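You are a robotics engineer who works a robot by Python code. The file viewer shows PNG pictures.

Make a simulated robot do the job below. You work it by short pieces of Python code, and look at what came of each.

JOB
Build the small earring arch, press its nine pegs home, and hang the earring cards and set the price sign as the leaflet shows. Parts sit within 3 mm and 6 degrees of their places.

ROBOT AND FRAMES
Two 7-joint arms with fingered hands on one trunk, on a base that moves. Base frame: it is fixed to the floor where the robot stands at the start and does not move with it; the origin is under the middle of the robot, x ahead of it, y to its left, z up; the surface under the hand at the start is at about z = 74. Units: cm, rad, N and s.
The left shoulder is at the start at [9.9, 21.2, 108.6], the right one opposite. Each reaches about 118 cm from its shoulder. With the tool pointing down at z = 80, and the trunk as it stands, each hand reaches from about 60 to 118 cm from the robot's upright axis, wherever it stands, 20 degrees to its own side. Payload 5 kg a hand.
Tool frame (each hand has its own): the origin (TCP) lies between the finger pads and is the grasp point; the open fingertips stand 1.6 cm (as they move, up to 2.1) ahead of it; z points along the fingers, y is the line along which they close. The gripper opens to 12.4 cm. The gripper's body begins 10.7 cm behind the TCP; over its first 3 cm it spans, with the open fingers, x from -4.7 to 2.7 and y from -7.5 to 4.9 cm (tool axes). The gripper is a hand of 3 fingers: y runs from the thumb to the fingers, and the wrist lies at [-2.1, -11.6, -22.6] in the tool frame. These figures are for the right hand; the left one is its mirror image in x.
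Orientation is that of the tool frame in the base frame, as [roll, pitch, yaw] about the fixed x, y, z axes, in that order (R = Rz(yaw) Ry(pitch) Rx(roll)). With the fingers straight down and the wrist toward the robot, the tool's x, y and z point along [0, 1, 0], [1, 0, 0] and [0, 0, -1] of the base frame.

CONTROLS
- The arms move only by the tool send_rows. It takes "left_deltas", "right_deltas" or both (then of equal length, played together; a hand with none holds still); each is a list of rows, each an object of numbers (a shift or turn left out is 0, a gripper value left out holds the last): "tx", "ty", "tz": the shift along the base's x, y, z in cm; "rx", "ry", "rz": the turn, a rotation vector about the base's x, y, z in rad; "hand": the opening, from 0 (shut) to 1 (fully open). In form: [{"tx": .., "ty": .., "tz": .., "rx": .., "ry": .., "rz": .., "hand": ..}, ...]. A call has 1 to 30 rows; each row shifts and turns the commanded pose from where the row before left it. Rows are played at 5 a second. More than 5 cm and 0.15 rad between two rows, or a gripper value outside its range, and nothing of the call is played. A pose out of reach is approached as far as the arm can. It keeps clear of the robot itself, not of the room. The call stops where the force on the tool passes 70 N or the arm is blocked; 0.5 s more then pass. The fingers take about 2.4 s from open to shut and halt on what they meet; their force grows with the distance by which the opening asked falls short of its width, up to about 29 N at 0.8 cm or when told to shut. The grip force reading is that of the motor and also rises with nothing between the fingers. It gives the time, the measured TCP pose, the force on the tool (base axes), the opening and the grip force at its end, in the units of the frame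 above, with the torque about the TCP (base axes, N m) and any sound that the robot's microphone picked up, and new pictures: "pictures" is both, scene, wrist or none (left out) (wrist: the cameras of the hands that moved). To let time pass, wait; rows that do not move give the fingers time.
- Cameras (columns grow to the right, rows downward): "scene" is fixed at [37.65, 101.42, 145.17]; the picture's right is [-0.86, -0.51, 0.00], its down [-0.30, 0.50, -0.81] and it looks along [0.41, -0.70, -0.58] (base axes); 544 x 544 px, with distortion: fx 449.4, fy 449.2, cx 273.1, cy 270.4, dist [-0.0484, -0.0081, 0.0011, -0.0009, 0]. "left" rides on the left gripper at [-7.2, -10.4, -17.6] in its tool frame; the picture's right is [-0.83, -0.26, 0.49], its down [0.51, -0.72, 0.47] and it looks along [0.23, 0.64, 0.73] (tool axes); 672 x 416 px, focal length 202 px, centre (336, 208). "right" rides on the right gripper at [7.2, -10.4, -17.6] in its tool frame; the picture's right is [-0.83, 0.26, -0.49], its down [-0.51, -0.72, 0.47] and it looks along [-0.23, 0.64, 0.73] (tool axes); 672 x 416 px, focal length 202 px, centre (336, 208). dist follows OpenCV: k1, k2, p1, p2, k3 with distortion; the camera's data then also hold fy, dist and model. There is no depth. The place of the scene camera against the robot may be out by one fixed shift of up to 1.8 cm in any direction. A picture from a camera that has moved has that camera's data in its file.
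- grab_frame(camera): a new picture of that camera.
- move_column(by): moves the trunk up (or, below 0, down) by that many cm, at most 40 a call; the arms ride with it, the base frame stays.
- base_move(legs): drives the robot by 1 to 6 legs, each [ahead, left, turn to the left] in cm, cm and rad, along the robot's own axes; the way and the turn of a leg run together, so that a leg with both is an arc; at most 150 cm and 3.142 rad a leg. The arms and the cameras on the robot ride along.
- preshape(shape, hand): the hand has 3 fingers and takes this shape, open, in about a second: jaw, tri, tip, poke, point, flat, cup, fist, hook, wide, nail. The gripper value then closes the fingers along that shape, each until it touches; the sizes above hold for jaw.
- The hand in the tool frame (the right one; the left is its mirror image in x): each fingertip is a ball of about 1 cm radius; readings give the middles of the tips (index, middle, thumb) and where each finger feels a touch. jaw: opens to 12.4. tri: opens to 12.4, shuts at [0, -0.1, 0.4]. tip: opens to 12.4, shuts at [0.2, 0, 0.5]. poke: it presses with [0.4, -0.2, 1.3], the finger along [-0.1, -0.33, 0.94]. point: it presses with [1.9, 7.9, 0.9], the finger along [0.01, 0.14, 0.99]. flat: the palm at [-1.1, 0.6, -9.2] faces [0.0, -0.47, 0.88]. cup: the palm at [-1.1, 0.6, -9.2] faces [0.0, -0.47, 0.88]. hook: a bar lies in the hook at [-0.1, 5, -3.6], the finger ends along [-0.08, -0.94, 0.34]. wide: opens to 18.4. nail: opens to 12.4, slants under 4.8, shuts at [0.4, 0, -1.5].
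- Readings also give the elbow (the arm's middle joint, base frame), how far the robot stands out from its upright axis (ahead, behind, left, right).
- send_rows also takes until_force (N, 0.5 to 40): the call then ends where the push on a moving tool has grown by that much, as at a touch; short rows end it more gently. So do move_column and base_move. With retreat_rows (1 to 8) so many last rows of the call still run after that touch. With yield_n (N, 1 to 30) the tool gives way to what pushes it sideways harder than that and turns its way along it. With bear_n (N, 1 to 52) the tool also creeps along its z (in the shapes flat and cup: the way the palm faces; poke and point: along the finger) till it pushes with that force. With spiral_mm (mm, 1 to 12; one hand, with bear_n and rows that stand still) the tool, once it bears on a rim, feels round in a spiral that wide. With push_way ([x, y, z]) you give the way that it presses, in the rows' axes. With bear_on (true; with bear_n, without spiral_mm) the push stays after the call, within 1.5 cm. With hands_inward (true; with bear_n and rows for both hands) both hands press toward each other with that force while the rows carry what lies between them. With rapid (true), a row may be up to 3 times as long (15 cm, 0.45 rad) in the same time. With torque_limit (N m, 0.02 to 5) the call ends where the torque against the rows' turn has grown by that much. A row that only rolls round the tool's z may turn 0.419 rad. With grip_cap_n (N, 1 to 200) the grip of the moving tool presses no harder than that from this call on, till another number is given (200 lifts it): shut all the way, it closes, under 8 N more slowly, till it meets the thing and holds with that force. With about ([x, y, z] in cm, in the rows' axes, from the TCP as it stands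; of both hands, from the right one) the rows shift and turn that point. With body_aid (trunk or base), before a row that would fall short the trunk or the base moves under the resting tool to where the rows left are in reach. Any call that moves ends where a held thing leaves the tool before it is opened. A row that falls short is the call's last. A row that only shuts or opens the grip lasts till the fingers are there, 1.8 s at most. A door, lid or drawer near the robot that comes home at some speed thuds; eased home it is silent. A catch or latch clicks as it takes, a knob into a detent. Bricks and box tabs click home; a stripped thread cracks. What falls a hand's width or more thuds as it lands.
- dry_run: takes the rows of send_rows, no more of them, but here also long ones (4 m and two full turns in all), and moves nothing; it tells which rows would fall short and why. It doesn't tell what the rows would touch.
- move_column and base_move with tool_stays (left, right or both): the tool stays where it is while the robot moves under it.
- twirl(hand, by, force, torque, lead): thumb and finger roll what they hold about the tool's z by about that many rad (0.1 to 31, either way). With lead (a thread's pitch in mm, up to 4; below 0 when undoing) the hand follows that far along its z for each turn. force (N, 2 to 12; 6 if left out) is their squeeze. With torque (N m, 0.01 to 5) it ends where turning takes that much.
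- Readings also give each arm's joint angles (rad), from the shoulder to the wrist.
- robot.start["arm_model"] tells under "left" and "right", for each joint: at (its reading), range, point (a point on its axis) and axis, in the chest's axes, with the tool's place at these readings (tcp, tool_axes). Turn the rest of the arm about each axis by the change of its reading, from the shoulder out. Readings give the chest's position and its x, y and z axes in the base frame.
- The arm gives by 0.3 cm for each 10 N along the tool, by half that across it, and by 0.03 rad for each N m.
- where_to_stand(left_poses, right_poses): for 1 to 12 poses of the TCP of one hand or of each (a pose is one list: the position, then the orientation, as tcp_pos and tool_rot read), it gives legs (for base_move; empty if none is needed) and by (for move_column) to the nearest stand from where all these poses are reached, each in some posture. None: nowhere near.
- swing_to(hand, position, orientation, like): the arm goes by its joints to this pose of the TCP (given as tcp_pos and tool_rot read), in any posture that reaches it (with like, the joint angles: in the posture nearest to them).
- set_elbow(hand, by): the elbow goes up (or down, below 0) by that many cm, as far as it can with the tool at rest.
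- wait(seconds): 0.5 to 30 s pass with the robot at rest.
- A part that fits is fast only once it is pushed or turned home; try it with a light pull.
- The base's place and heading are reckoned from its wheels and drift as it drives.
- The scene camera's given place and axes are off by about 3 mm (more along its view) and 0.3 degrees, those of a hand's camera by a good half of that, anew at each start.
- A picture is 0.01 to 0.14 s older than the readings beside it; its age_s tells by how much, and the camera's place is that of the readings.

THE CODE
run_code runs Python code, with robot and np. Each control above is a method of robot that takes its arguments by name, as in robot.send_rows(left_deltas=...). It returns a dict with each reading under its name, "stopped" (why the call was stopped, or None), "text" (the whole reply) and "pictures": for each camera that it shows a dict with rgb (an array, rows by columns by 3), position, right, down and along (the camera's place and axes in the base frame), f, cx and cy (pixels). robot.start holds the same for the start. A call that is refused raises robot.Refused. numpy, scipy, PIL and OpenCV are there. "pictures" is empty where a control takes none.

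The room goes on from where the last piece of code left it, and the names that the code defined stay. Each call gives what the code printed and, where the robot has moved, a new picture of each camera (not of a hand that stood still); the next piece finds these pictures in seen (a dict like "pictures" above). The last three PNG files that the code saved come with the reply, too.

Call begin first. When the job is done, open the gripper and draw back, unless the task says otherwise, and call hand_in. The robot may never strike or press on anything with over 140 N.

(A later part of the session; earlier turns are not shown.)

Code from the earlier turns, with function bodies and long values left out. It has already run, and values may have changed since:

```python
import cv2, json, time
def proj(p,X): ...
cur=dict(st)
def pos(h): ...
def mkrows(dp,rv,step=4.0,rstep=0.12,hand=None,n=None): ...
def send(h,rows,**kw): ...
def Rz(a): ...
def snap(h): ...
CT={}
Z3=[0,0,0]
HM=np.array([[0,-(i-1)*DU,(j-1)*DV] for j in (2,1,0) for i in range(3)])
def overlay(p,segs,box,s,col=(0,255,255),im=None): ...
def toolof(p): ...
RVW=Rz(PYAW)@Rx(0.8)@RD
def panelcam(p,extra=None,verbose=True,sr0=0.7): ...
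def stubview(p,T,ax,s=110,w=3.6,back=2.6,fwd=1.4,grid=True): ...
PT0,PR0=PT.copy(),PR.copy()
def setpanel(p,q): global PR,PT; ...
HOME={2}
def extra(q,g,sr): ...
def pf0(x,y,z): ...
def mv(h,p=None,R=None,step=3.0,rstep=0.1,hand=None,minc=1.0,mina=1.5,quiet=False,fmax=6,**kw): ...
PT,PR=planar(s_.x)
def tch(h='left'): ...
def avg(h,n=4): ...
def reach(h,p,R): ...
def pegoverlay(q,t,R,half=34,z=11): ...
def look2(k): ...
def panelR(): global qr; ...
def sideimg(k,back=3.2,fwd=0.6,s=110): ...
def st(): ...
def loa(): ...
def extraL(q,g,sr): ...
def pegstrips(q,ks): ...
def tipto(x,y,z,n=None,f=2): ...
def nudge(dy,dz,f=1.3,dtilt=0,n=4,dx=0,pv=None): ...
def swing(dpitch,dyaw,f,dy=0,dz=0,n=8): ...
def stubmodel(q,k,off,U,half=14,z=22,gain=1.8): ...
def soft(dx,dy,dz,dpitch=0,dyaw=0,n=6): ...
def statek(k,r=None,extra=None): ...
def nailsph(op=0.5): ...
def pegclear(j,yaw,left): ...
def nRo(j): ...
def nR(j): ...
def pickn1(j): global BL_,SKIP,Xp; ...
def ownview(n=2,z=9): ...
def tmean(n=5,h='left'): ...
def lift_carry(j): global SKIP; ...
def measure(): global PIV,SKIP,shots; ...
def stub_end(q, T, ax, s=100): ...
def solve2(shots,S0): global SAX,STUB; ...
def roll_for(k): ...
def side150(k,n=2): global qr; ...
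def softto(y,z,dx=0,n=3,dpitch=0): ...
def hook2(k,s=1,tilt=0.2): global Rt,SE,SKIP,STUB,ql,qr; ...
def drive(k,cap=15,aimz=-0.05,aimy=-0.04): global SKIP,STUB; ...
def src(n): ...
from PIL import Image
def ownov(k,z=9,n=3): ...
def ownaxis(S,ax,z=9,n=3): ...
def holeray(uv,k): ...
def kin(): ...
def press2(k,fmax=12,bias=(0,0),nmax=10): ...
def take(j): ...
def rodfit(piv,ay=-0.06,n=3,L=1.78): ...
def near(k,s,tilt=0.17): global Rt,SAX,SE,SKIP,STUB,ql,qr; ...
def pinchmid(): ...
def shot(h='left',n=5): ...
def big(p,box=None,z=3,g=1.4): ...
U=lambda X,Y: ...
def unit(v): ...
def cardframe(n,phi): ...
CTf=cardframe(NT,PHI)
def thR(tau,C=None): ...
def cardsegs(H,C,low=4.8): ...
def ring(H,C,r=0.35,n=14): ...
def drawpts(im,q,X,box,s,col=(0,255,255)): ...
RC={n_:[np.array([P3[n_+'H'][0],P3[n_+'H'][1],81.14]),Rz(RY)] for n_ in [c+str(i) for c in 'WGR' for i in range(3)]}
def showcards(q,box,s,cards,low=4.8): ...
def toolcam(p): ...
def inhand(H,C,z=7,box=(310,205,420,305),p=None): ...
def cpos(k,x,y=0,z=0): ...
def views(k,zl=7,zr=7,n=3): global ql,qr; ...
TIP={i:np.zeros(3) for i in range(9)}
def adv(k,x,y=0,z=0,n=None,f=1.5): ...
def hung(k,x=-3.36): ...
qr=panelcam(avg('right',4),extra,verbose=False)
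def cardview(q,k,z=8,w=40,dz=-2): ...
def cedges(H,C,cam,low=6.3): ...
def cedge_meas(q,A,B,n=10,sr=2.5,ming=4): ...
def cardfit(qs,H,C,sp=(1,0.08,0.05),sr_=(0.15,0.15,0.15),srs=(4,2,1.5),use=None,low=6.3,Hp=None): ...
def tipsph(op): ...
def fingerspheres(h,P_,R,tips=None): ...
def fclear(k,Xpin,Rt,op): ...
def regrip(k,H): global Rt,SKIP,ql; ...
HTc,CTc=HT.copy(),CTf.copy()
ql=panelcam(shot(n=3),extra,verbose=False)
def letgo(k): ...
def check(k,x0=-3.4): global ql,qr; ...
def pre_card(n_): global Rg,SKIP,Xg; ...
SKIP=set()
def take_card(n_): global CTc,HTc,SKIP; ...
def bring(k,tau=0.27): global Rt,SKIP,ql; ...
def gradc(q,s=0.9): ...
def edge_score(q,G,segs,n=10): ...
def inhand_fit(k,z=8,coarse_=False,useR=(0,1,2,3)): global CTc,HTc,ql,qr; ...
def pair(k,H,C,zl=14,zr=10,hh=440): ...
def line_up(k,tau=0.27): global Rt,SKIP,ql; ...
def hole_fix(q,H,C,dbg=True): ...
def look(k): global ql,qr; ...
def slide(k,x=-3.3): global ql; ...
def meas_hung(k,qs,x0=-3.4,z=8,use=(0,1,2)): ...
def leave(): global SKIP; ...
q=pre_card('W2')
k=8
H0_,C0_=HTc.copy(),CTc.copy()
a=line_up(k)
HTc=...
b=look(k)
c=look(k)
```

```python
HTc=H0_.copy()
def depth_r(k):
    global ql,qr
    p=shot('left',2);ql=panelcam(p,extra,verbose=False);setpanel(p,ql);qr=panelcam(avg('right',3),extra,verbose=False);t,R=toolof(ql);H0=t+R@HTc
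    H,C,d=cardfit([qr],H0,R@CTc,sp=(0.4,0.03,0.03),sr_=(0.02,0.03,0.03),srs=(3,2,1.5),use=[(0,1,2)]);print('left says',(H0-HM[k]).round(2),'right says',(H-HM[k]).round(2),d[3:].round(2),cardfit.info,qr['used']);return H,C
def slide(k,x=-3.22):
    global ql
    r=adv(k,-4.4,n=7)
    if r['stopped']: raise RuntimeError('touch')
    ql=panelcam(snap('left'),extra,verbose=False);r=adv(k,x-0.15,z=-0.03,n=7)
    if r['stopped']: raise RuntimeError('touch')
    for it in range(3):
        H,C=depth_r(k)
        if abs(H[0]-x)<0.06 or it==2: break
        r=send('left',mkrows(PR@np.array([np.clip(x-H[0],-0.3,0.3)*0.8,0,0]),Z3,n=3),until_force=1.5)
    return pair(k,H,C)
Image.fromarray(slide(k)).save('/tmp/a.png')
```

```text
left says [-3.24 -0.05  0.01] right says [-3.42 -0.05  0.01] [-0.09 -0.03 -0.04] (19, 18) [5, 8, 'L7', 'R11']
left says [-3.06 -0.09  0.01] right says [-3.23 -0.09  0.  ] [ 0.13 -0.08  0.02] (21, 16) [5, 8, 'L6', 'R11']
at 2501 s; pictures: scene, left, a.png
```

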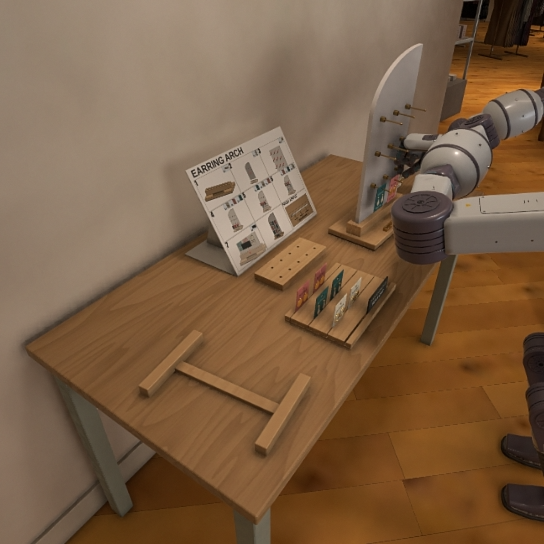

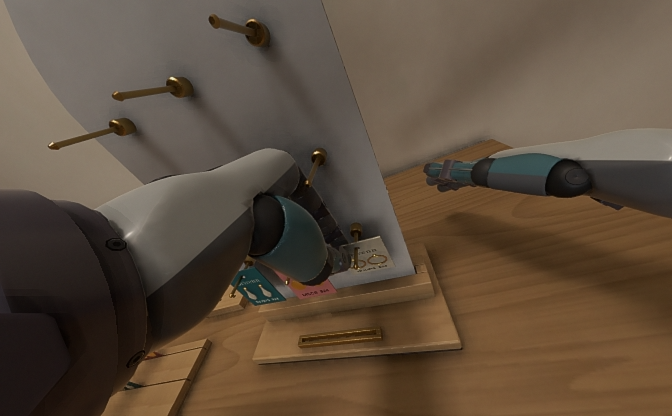

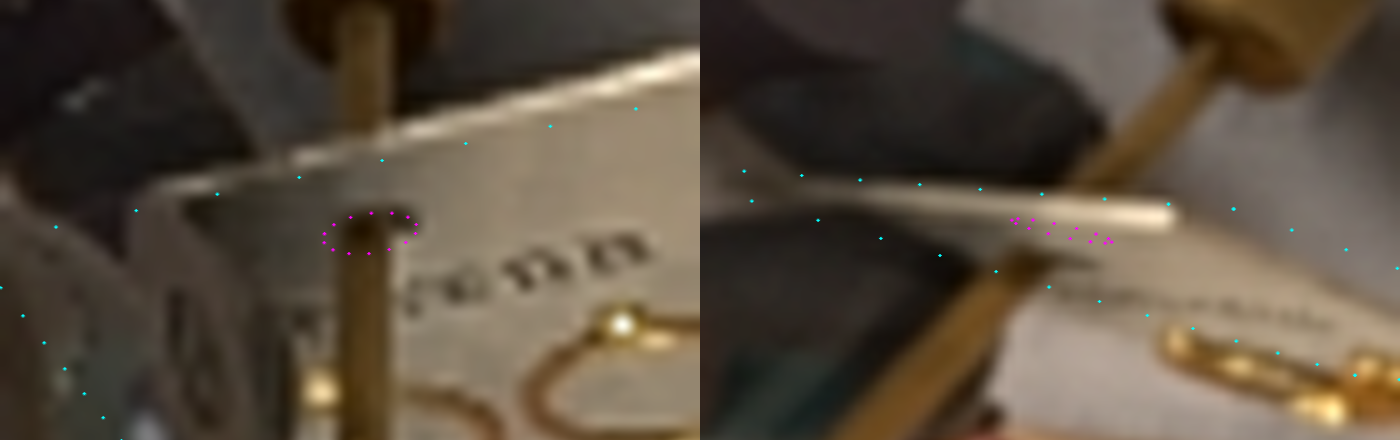

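```python
p0=pos('left');r=send('left',mkrows(PR@np.array([0.08,0,0]),Z3,n=3)+[{},{}]);print((pos('left')-p0)@PR)
letgo(k);Image.fromarray(check(k)).save('/tmp/b.png')
```

```text
[ 0.013  0.043 -0.1  ]
panel [-0.14 -0.04 -0.03] [  1. -11.  -1.] [0, 1, 2, 5, 8, 'R17'] [5, 7, 8, 'L15', 'R11']
card 8 hole [-3.32 -0.01  0.02] centre [-3.33 -0.02 -2.63] roll/pitch/yaw deg [-0.2  0.2 -0.3] (53, 53)
at 2511 s; pictures: scene, left, b.png
```

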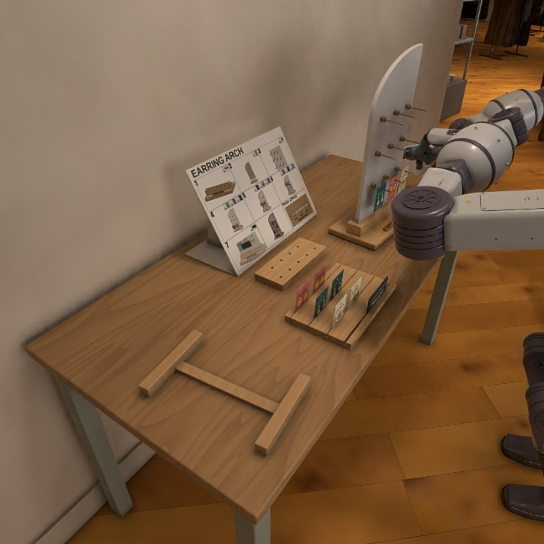

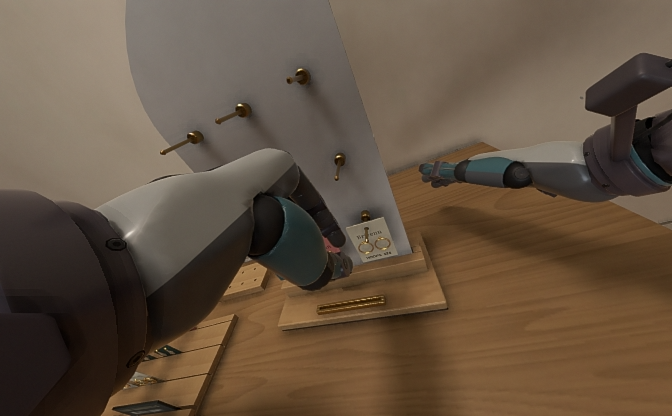

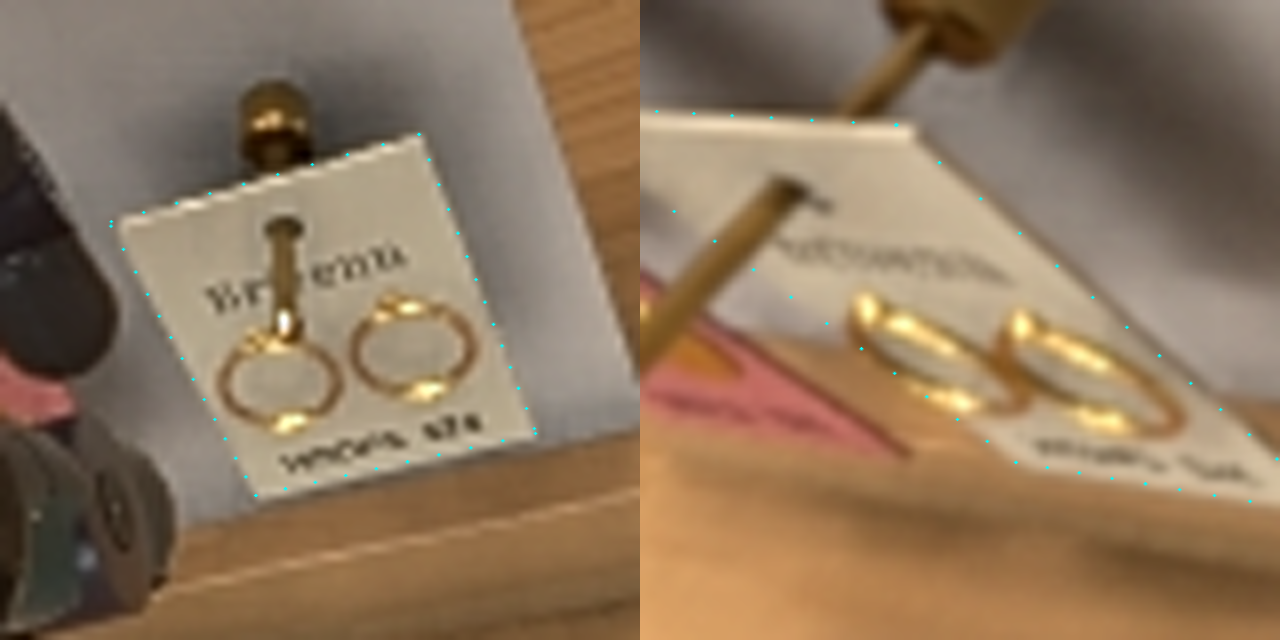

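```python
def rpose(Cp,yaw=0.2):
    R=Rz(yaw)@RVW;return pf0(*Cp)-R@CT['right'][0],R
SKIP=set()
for yaw in (0,0.15,0.3):
    p_,R_=rpose((-3.4,-24,-1),yaw);print(yaw,(p_-PT0)@PR0,reach('right',p_,R_))
    q=dict(qr);q['position']=np.array([-3.4,-24,-1.]);q['right'],q['down'],q['along']=CT['right'][1]@R_.T@PR0;print(proj(q,HM[[6,8,5,2]]+[-3.4,0,0]).round(0).tolist())
print((pos('right')-PT0)@PR0)
```

```text
0 [  7.165 -16.573 -18.349] ('e 0.0000', array([1.98, 1.14, 1.9 , 0.59, 1.49, 1.62, 2.  ]), ('table', 7.0, 29), array([ 24., -80., 105.]), 'aa 15.4', 'every row is in reach')
[[14.0, 269.0], [110.0, 304.0], [-262.0, 169.0], [3242.0, 1442.0]]
0.15 [  5.936 -15.078 -18.349] ('e 0.0000', array([1.95, 1.18, 1.9 , 0.63, 1.16, 1.55, 2.39]), ('panel', 6.3, 33), array([ 25., -79., 104.]), 'aa 15.4', 'every row is in reach')
[[76.0, 226.0], [148.0, 266.0], [-104.0, 125.0], [-12979.0, -7090.0]]
0.3 [  4.498 -13.783 -18.349] ('e 0.0000', array([1.93, 1.22, 1.91, 0.67, 0.96, 1.45, 2.67]), ('panel', 4.5, 33), array([ 26., -79., 102.]), 'aa 15.4', 'every row is in reach')
[[125.0, 195.0], [181.0, 237.0], [-3.0, 96.0], [-1684.0, -1196.0]]
[  1.053 -18.265 -17.5  ]
at 2511 s; pictures: scene
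```

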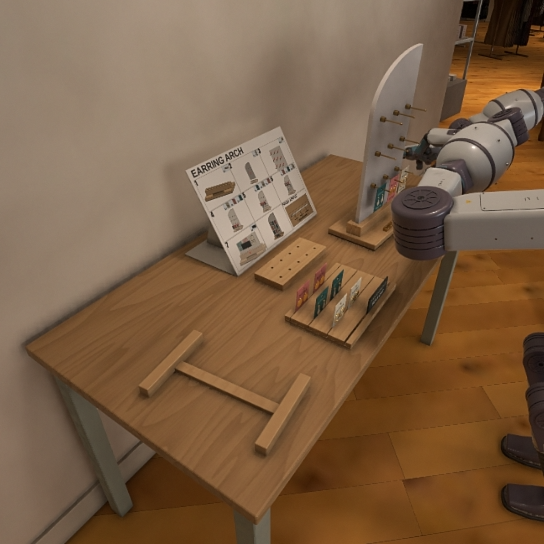

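```python
mv('right',*rpose((-3.4,-24.5,-0.5),0.2));pr_=shot('right',8);qr=panelcam(pr_,extra);print(qr['used'],qr['position'])
def gauge(q,k,s=100):
    qq=dict(q);qq['rgb']=np.clip(q['rgb']*1.5,0,255).astype(np.uint8)
    im,e=stubview(qq,HM[k].astype(float),np.array([1.,0,0]),s=s,w=4.4,back=6.8,fwd=0.5,grid=False)
    for x,c in ((0,(0,255,255)),(1.17,(0,255,255)),(3.36,(0,255,0)),(6.1,(0,255,255))):
        y=int(round((6.8-x)*s))
        for xx in range(0,im.shape[1],14): cv2.circle(im,(xx,y),1,c,-1)
    return im
Image.fromarray(np.hstack([gauge(qr,j) for j in (6,7,8)])).save('/tmp/a.png')
```

```text
right at [ 74.51 -41.06  81.71] clr ('panel', 6.1, 33) aa 15.7 el [25.25, -78.95, 103.94] mj 0.64
right holes [] res 0.19 [ 0.059 -0.051 -0.   ] [-0.2  5.2  1.1]
['L15', 'R10'] [ -3.159 -24.366  -0.39 ]
at 2512 s; pictures: scene, right, a.png
```

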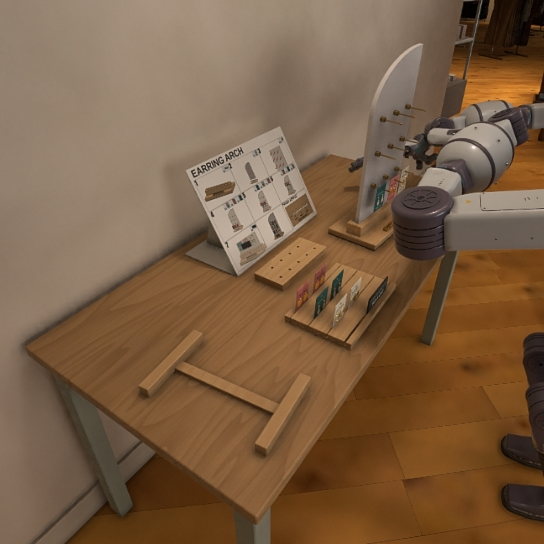

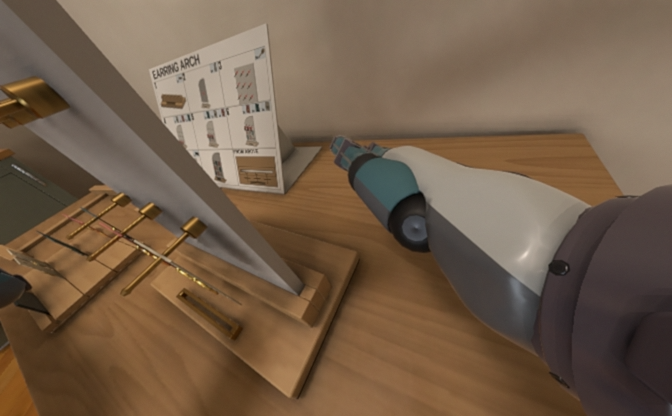

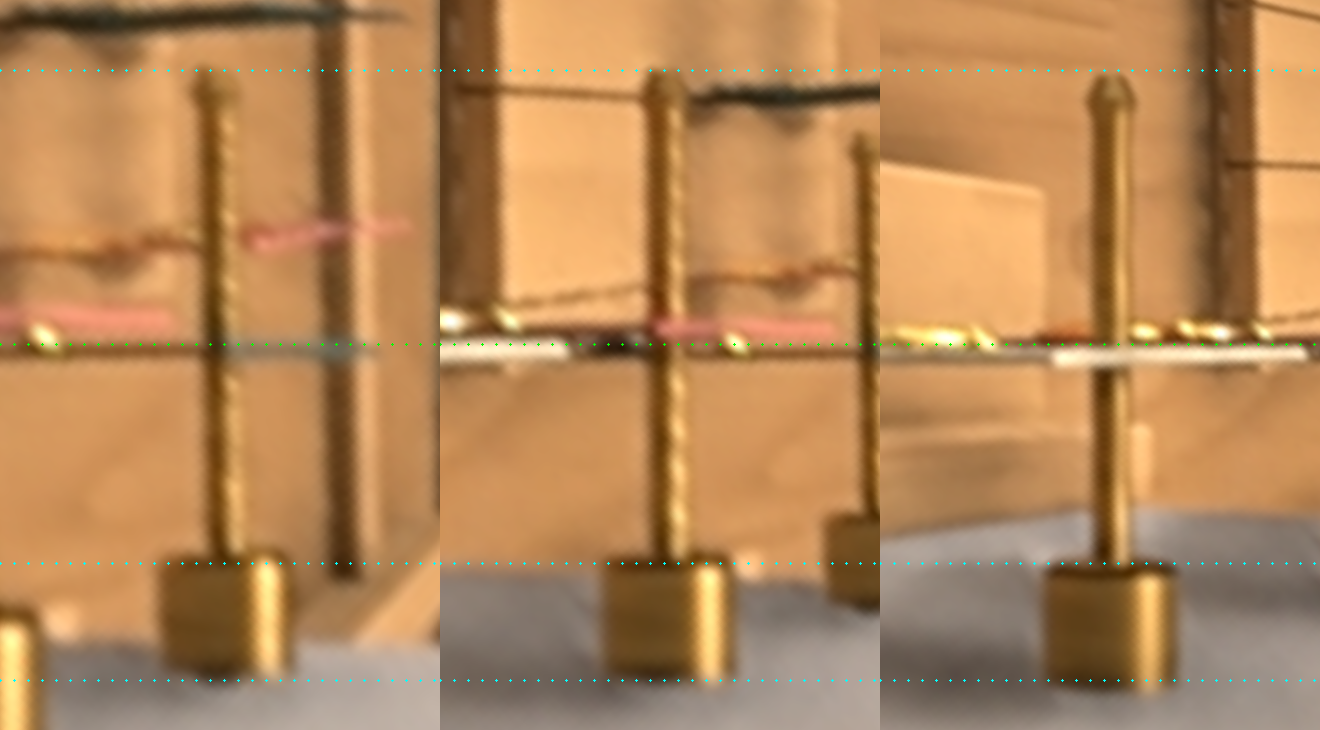

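```python
HUNG={6,7,8};extra0=extra
def extra(q,g,sr):
    global HOME
    H_=HOME;HOME=H_-HUNG
    try: fs=extra0(q,g,sr)
    finally: HOME=H_
    extra.used=q['used'];return fs
def rthread(k): 
    global SKIP
    S_=SKIP;SKIP=set();mv('right',*rpose((-9.6,-25.5,HM[k][2]+8.5),0.08),quiet=True);SKIP=S_
def rgauge(k):
    global SKIP
    S_=SKIP;SKIP=set();mv('right',*rpose((-3.6,-24.5,HM[k][2]+8),0.2),quiet=True);SKIP=S_
k=3;rthread(k)
leave();q=pre_card('R1');Image.fromarray(showcards(q,(300,200,440,310),6,RC.values())).save('/tmp/b.png')
take_card('R1');a=bring(k);Image.fromarray(a).save('/tmp/a.png');print(cur['left_elbow'],cur['left_fingertips']);Image.fromarray(inhand_fit(k,coarse_=True)).save('/tmp/c.png')
```

```text
servo err [ 0.007 -0.032 -0.01 ] [1.74  3.776 2.289] 1
servo err [-0.046 -0.081  0.034] [-5.115  1.302  2.423] 2
HTc [-2.073 -0.57   0.696] [[-0.21, 0.29, 0.43], None, [-0.21, 0.14, 0.38]] [-0.2, 0.1, -0.2]
hole [-9.74 -0.01  0.23] [0, 1, 2, 3, 4, 5, 'R15'] [2, 4, 5, 'L21', 'R11']
[46.06, 33.81, 106.51] [[-0.43, 1.07, 0.51], [1.25, -0.3, -7.07], [-0.07, -0.64, 0.34]]
coarse [0.   0.09 0.01]
in hand: hole [-9.38 -0.08  0.29] HTc [-2.24 -0.23  0.81] n [-0.19  0.97  0.14] moved [ 0.03 -0.11 -0.08  0.02 -0.01 -0.02] (62, 41) pin off -0.04 panel [-0.09  0.07  0.05]
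at 2541 s; pictures: scene, right, left, b.png, a.png, c.png
```

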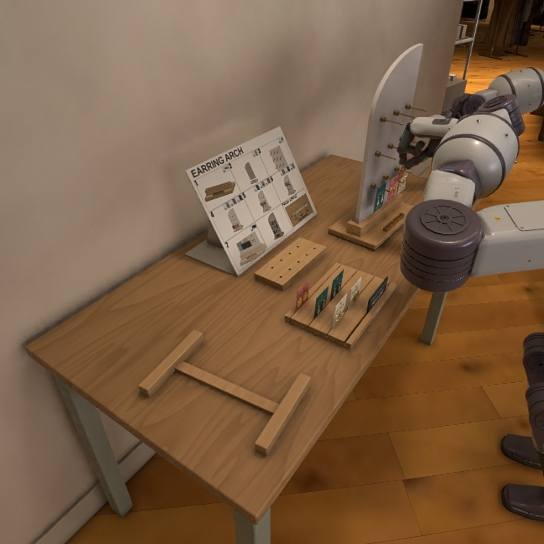

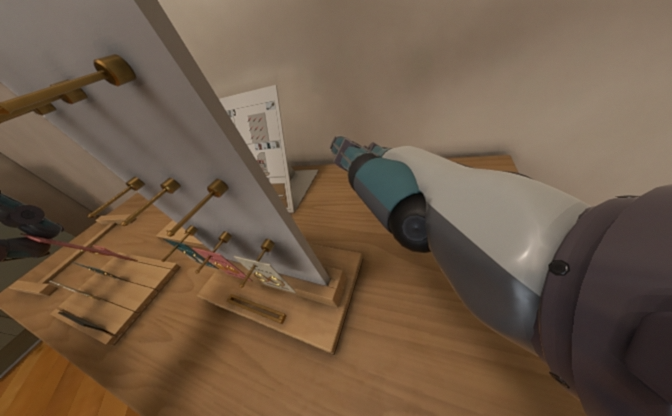

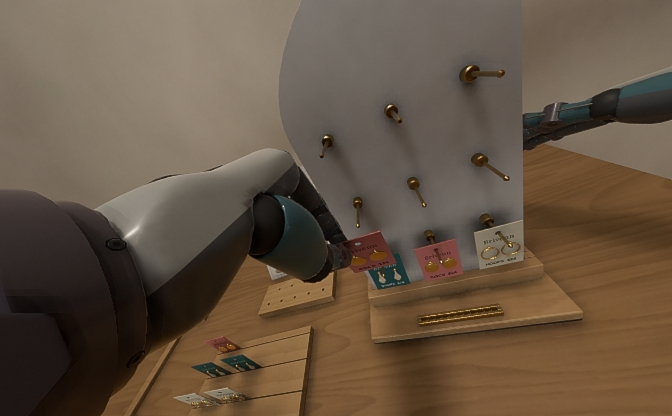

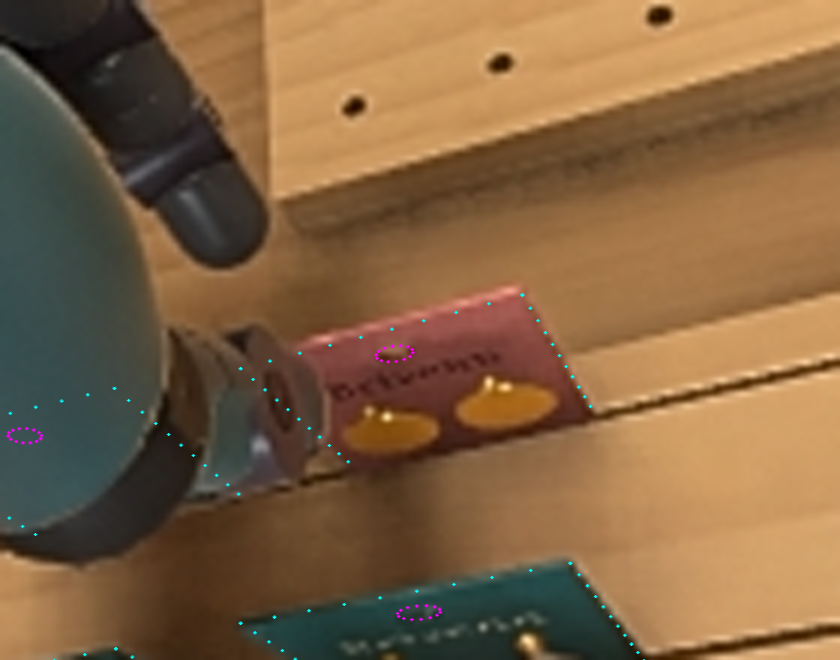

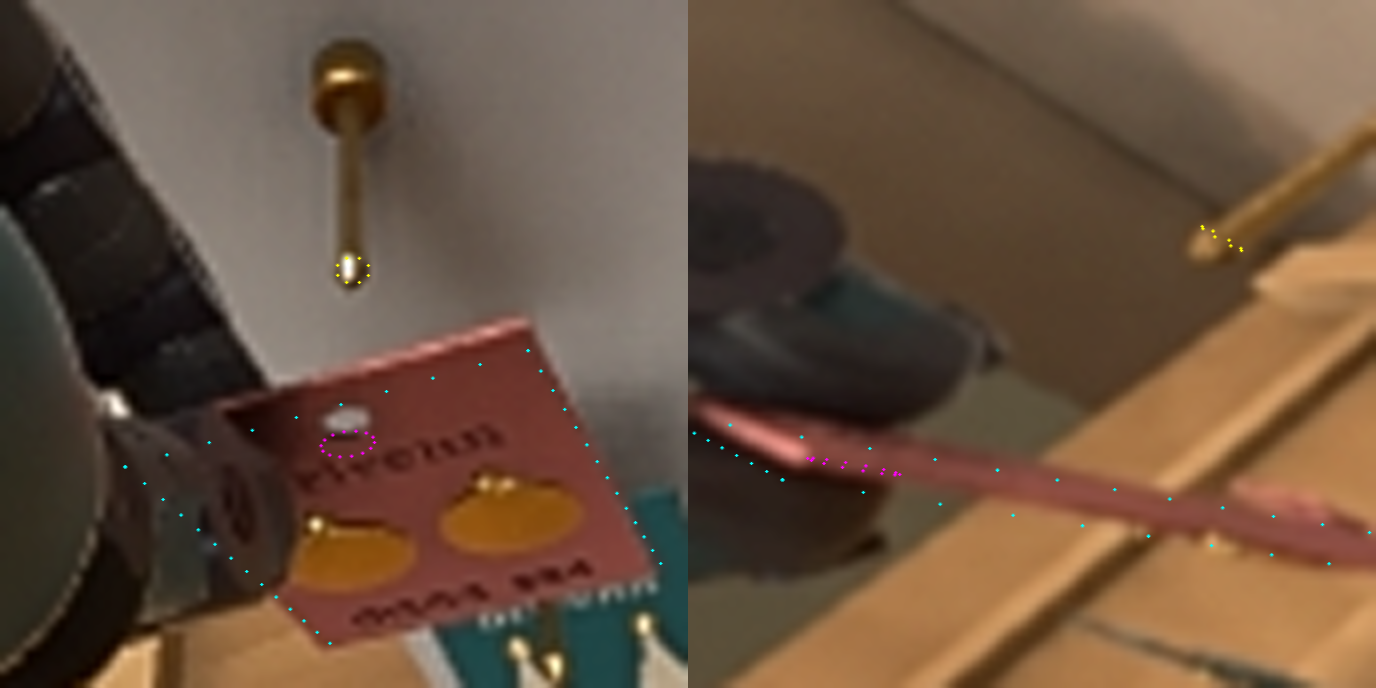

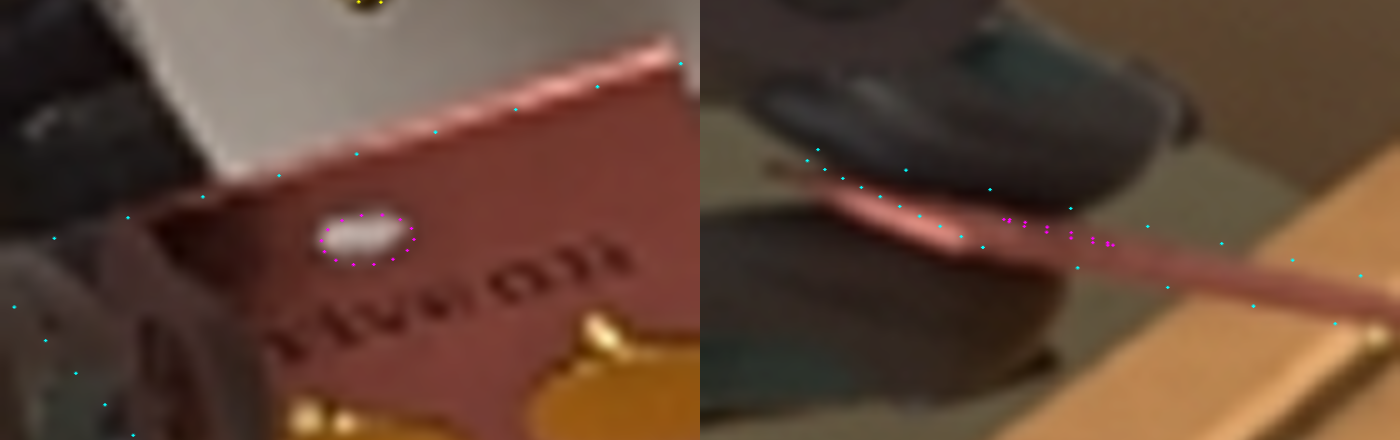

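```python
def holefix():
    global HTc
    t,R=toolof(ql);H=hole_fix(ql,t+R@HTc,R@CTc);HTc=R.T@(H-t);print('HTc',HTc.round(2),(H-HM[k]).round(2))
holefix();TIP[3]=np.array([0,0.02,0.0])
a=line_up(k);holefix();r=adv(k,-6.35);b=look(k)
Image.fromarray(np.vstack([a,b])).save('/tmp/a.png')
```

```text
hole off [0.02 0.11] contrast 84.0
HTc [-2.23 -0.22  0.7 ] [-9.41 -0.06  0.39]
servo err [-0.016 -0.056 -0.065] [1.5 1.  0.4] 2 sd [0.046 0.02  0.026]
in hand: hole [-6.7   0.08  0.03] HTc [-2.21 -0.25  0.72] n [-0.2   0.97  0.13] moved [-0.02  0.01 -0.03  0.01 -0.01 -0.01] (64, 32) pin off -0.09 panel [-0.    0.    0.18]
hole off [0.02 0.  ] contrast 55.0
HTc [-2.2  -0.24  0.72] [-6.7   0.1   0.04]
hole [-6.35  0.03  0.02] panel [-0.15 -0.16  0.04] F [0.7, 0.0, 0.2]
at 2547 s; pictures: scene, left, a.png
```

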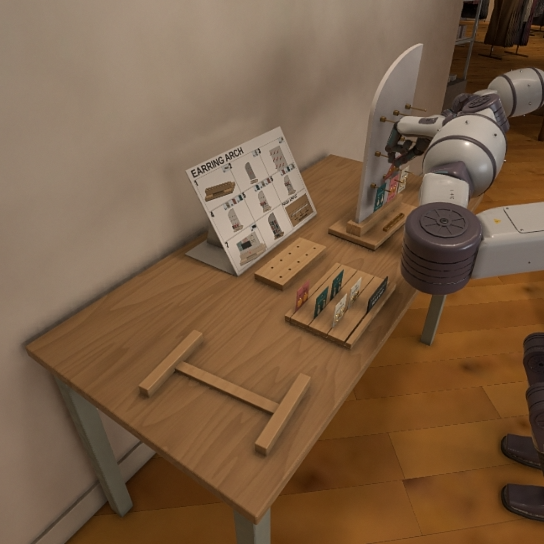

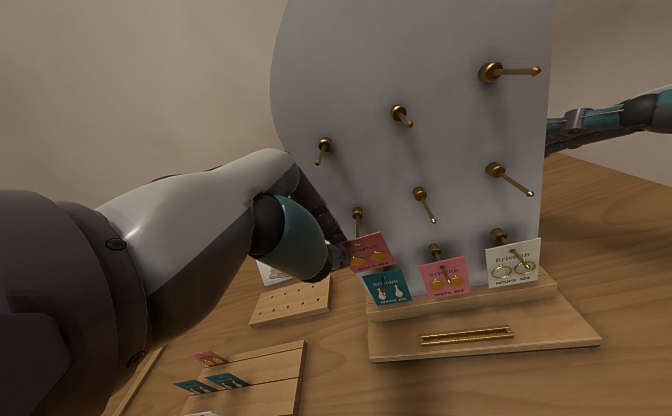

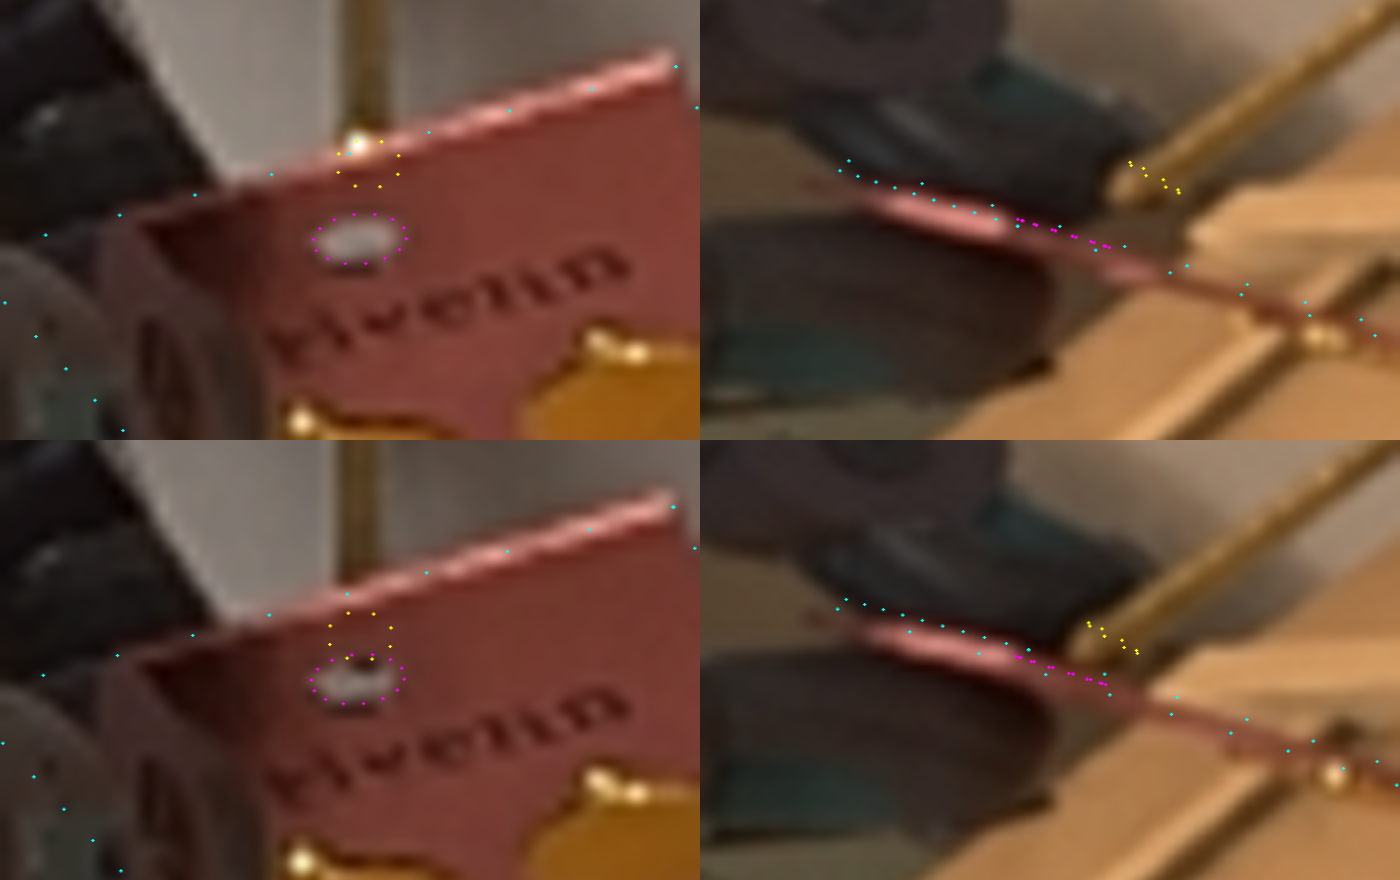

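```python
r=adv(k,-5.55);a=look(k)
def gshot(ks):
    global qr
    qr=panelcam(shot('right',4),extra,verbose=False);return np.hstack([gauge(qr,j) for j in ks])
def slide(k,x=-3.25):
    global ql
    r=adv(k,-4.4,n=7)
    if r['stopped']: raise RuntimeError('touch')
    ql=panelcam(snap('left'),extra,verbose=False);r=adv(k,x,z=-0.03,n=7)
    if r['stopped']: raise RuntimeError('touch')
    rgauge(k);ql=panelcam(shot('left',2),extra,verbose=False);t,R=toolof(ql);print('left says',(t+R@HTc-HM[k]).round(2),ql['used']);return gshot([k])
Image.fromarray(a).save('/tmp/a.png')
```

```text
hole [-5.74  0.07  0.08] panel [ 0.1  -0.03 -0.05] F [-0.2, -0.2, 0.4]
at 2549 s; pictures: scene, left, a.png
```

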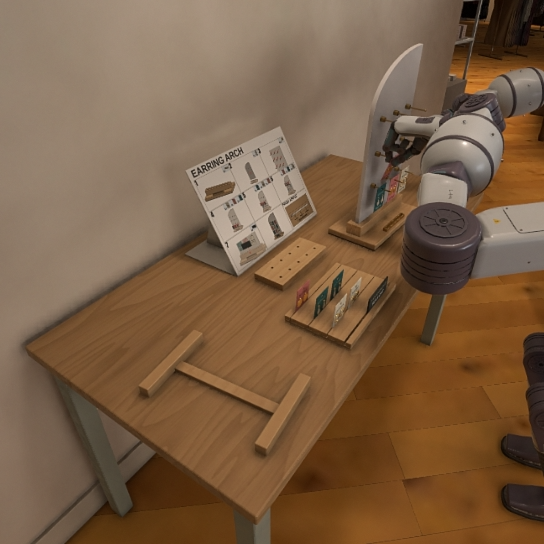

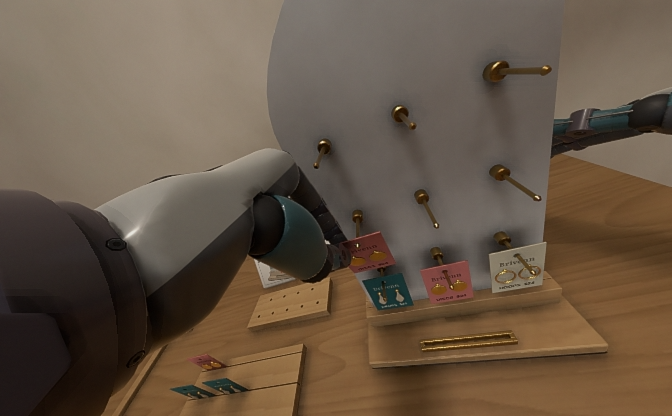

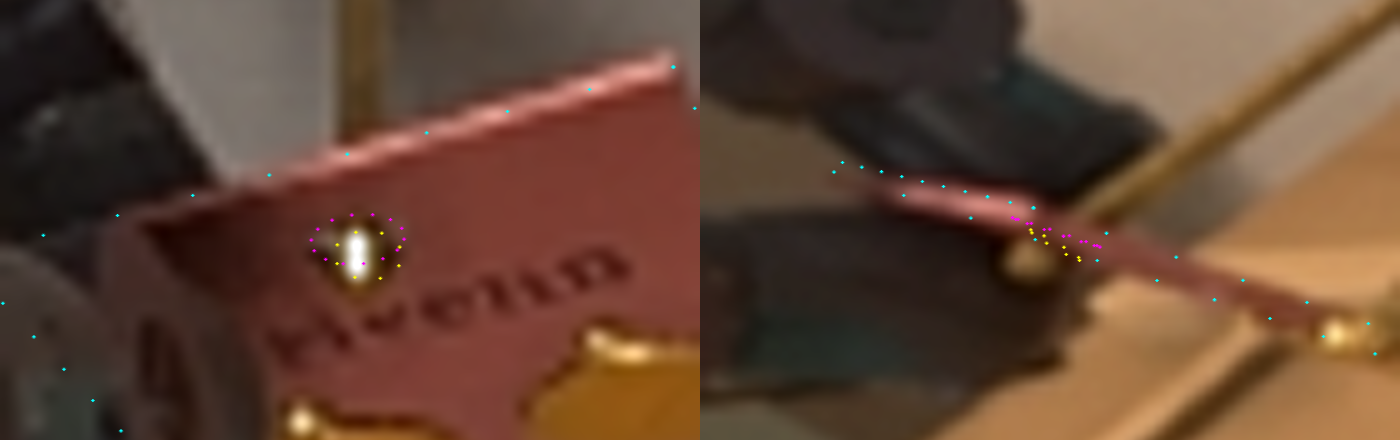

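```python
Image.fromarray(slide(k)).save('/tmp/a.png');print(tch())
```

```text
left says [-3.19  0.06 -0.06] [0, 1, 2, 4, 5, 'L6', 'R12']
[[-0.21, 0.24, 0.38], None, [-0.17, 0.09, 0.43]]
at 2555 s; pictures: scene, right, left, a.png
```

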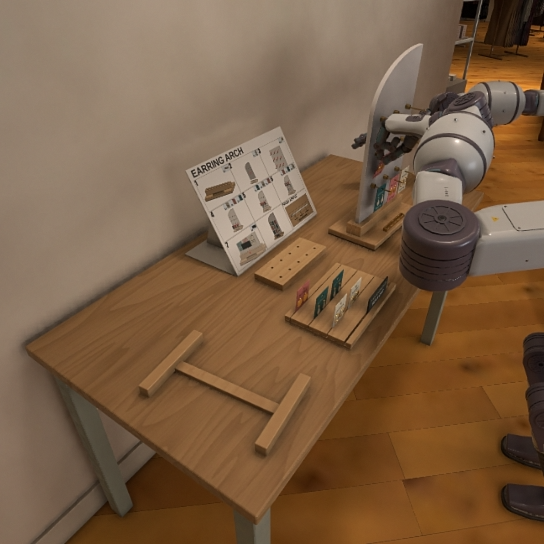

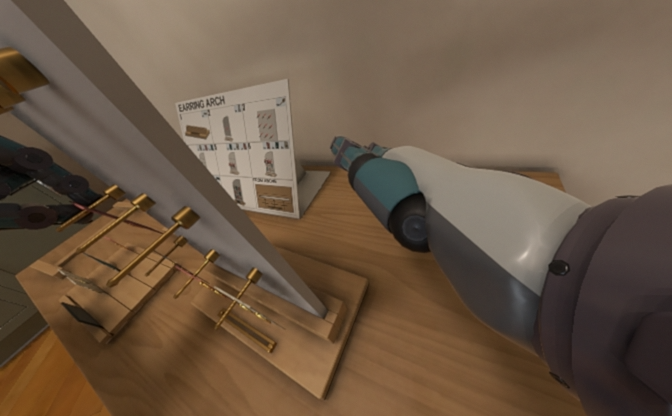

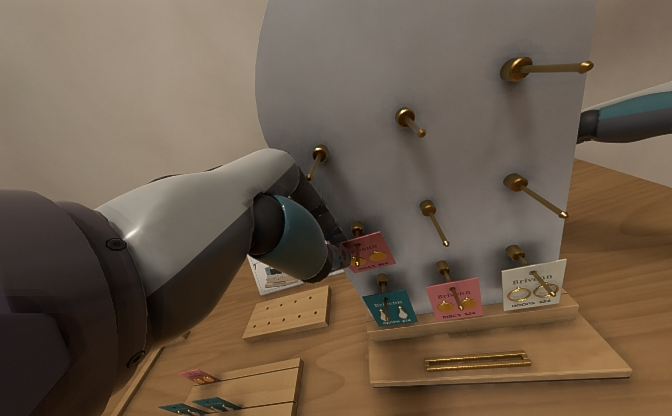

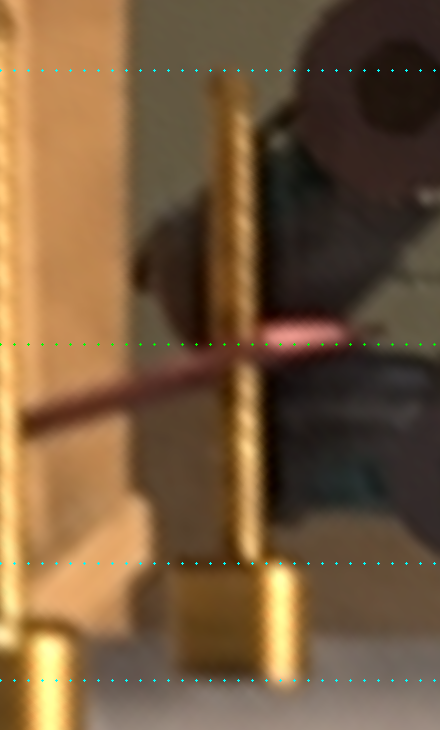

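```python
letgo(k);HUNG.add(k);Image.fromarray(gshot([k])).save('/tmp/b.png')
k=4;rthread(k)
leave();q=pre_card('W1');take_card('W1');a=bring(k);Image.fromarray(a).save('/tmp/a.png');print(cur['left_elbow'],cur['left_fingertips']);Image.fromarray(inhand_fit(k,coarse_=True)).save('/tmp/c.png')
```

```text
servo err [-0.021  0.119 -0.044] [ 0.643 -0.193  1.579] 2
servo err [-0.027  0.033 -0.03 ] [0.38  0.333 1.266] 1
HTc [-1.953 -0.548  0.766] [[-0.2, 0.19, 0.53], None, [-0.1, 0.0, 0.43]] [0.3, -0.1, -0.7]
hole [-9.85 -0.1   0.22] [1, 2, 4, 5, 'R17'] [2, 4, 5, 'L14', 'R11']
[50.26, 25.03, 105.65] [[-0.35, 0.77, 0.59], [1.29, -0.34, -7.18], [0.01, -0.84, 0.35]]
coarse [ 0.04  0.03 -0.02]
in hand: hole [-9.63  0.    0.11] HTc [-1.92 -0.4   0.93] n [-0.2   0.98  0.08] moved [ 0.04  0.04 -0.07 -0.01 -0.01  0.02] (59, 43) pin off 0.03 panel [-0.19  0.12 -0.04]
at 2592 s; pictures: scene, right, left, b.png, a.png, c.png
```

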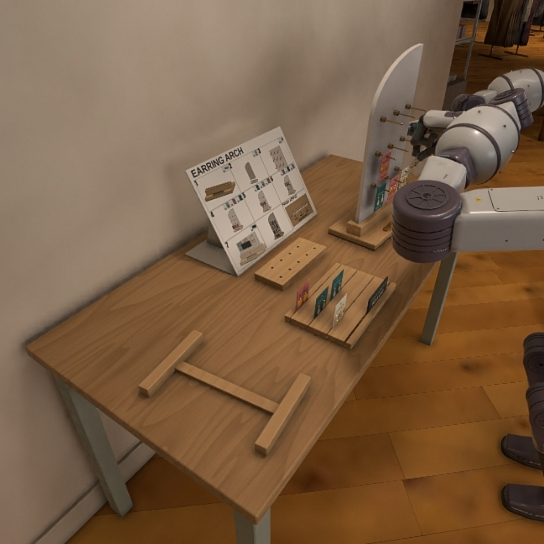

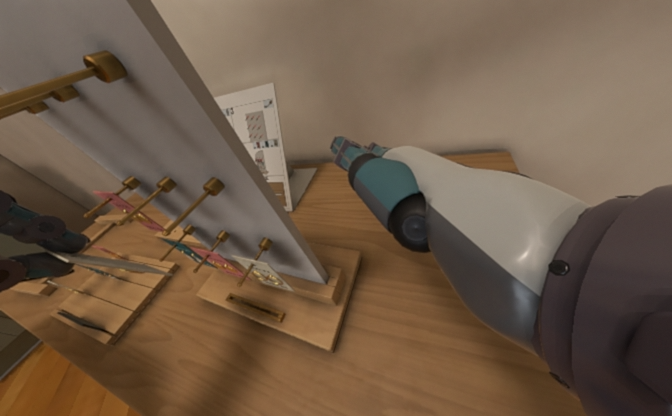

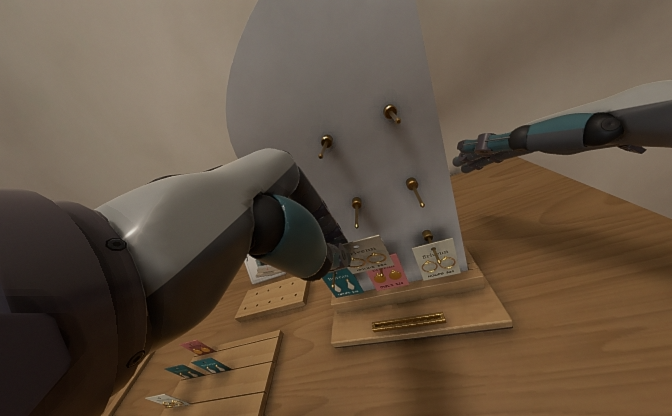

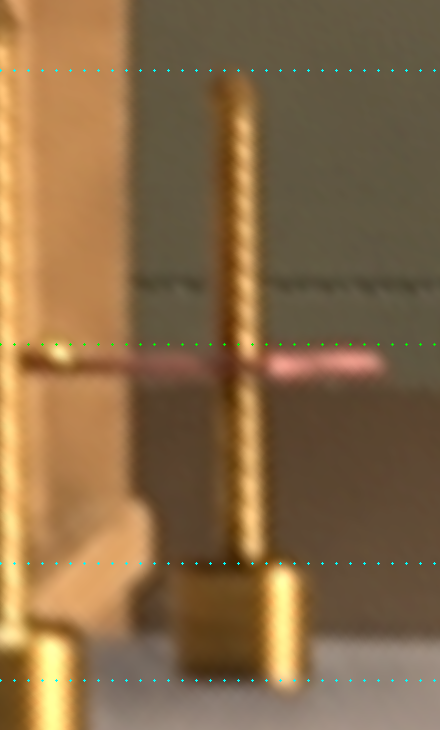

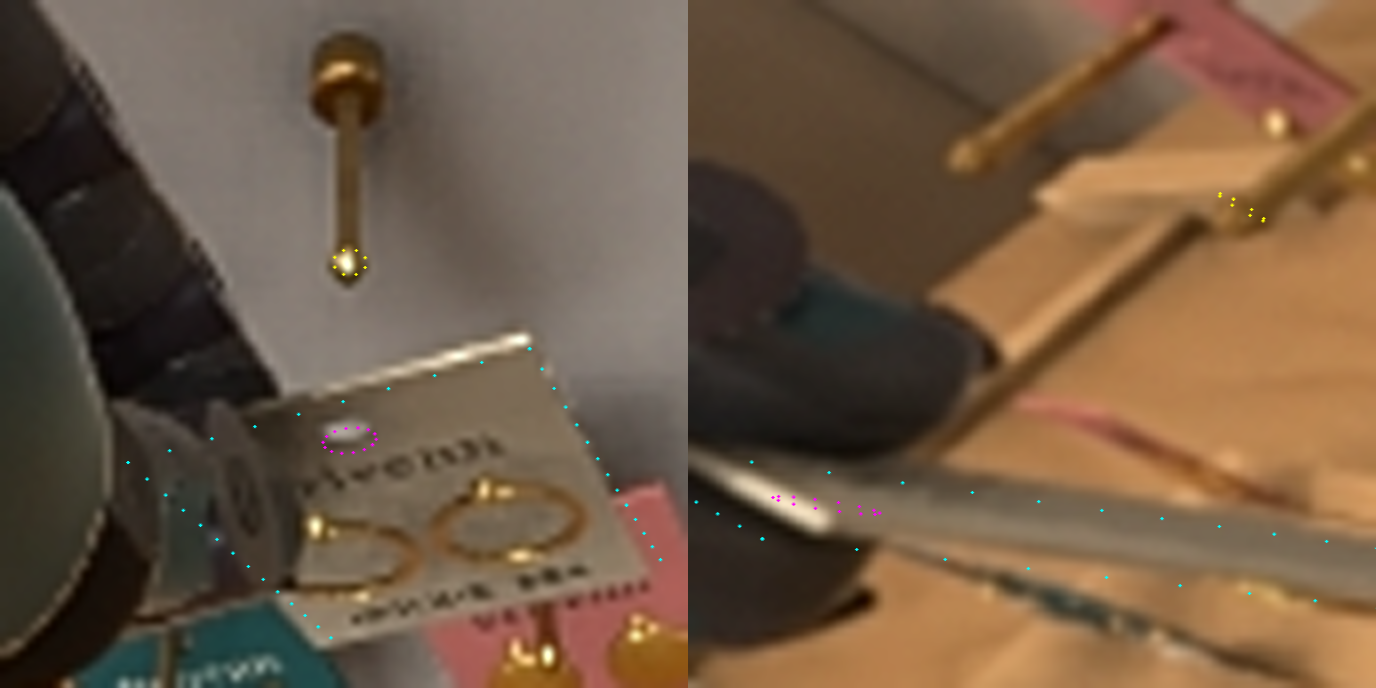

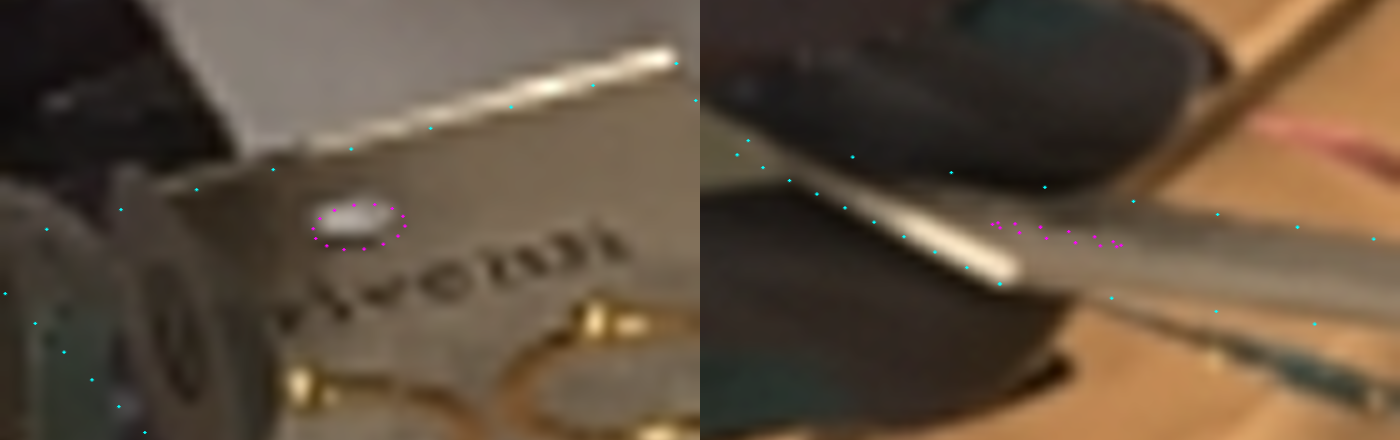

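```python
holefix();TIP[4]=np.array([0,0.04,-0.06]);H0_=HTc.copy()
a=line_up(k);holefix()
if np.abs(HTc-H0_).max()>0.08: HTc=(HTc+H0_)/2
r=adv(k,-6.35);b=look(k);r=adv(k,-5.55);c=look(k)
Image.fromarray(np.vstack([b,c])).save('/tmp/a.png')
```

```text
hole off [0.01 0.16] contrast 70.0
HTc [-1.93 -0.39  0.77] [-9.68  0.01  0.26]
servo err [ 0.031 -0.019 -0.058] [-1.5 -6.8 -1.1] 2 sd [0.075 0.033 0.037]
in hand: hole [-6.73  0.02  0.02] HTc [-1.98 -0.4   0.74] n [-0.18  0.98  0.1 ] moved [-0.01 -0.04  0.03 -0.    0.02  0.01] (59, 46) pin off 0.04 panel [-0.07 -0.1  -0.02]
hole off [ 0.03 -0.06] contrast 41.0
HTc [-1.94 -0.4   0.8 ] [-6.72  0.04 -0.04]
hole [-6.36  0.07 -0.07] panel [-0.18 -0.03  0.01] F [-0.2, 0.3, 0.3]
hole [-5.58 -0.   -0.11] panel [-0.09 -0.02  0.02] F [-0.1, -0.2, 0.0]
at 2600 s; pictures: scene, left, a.png
```

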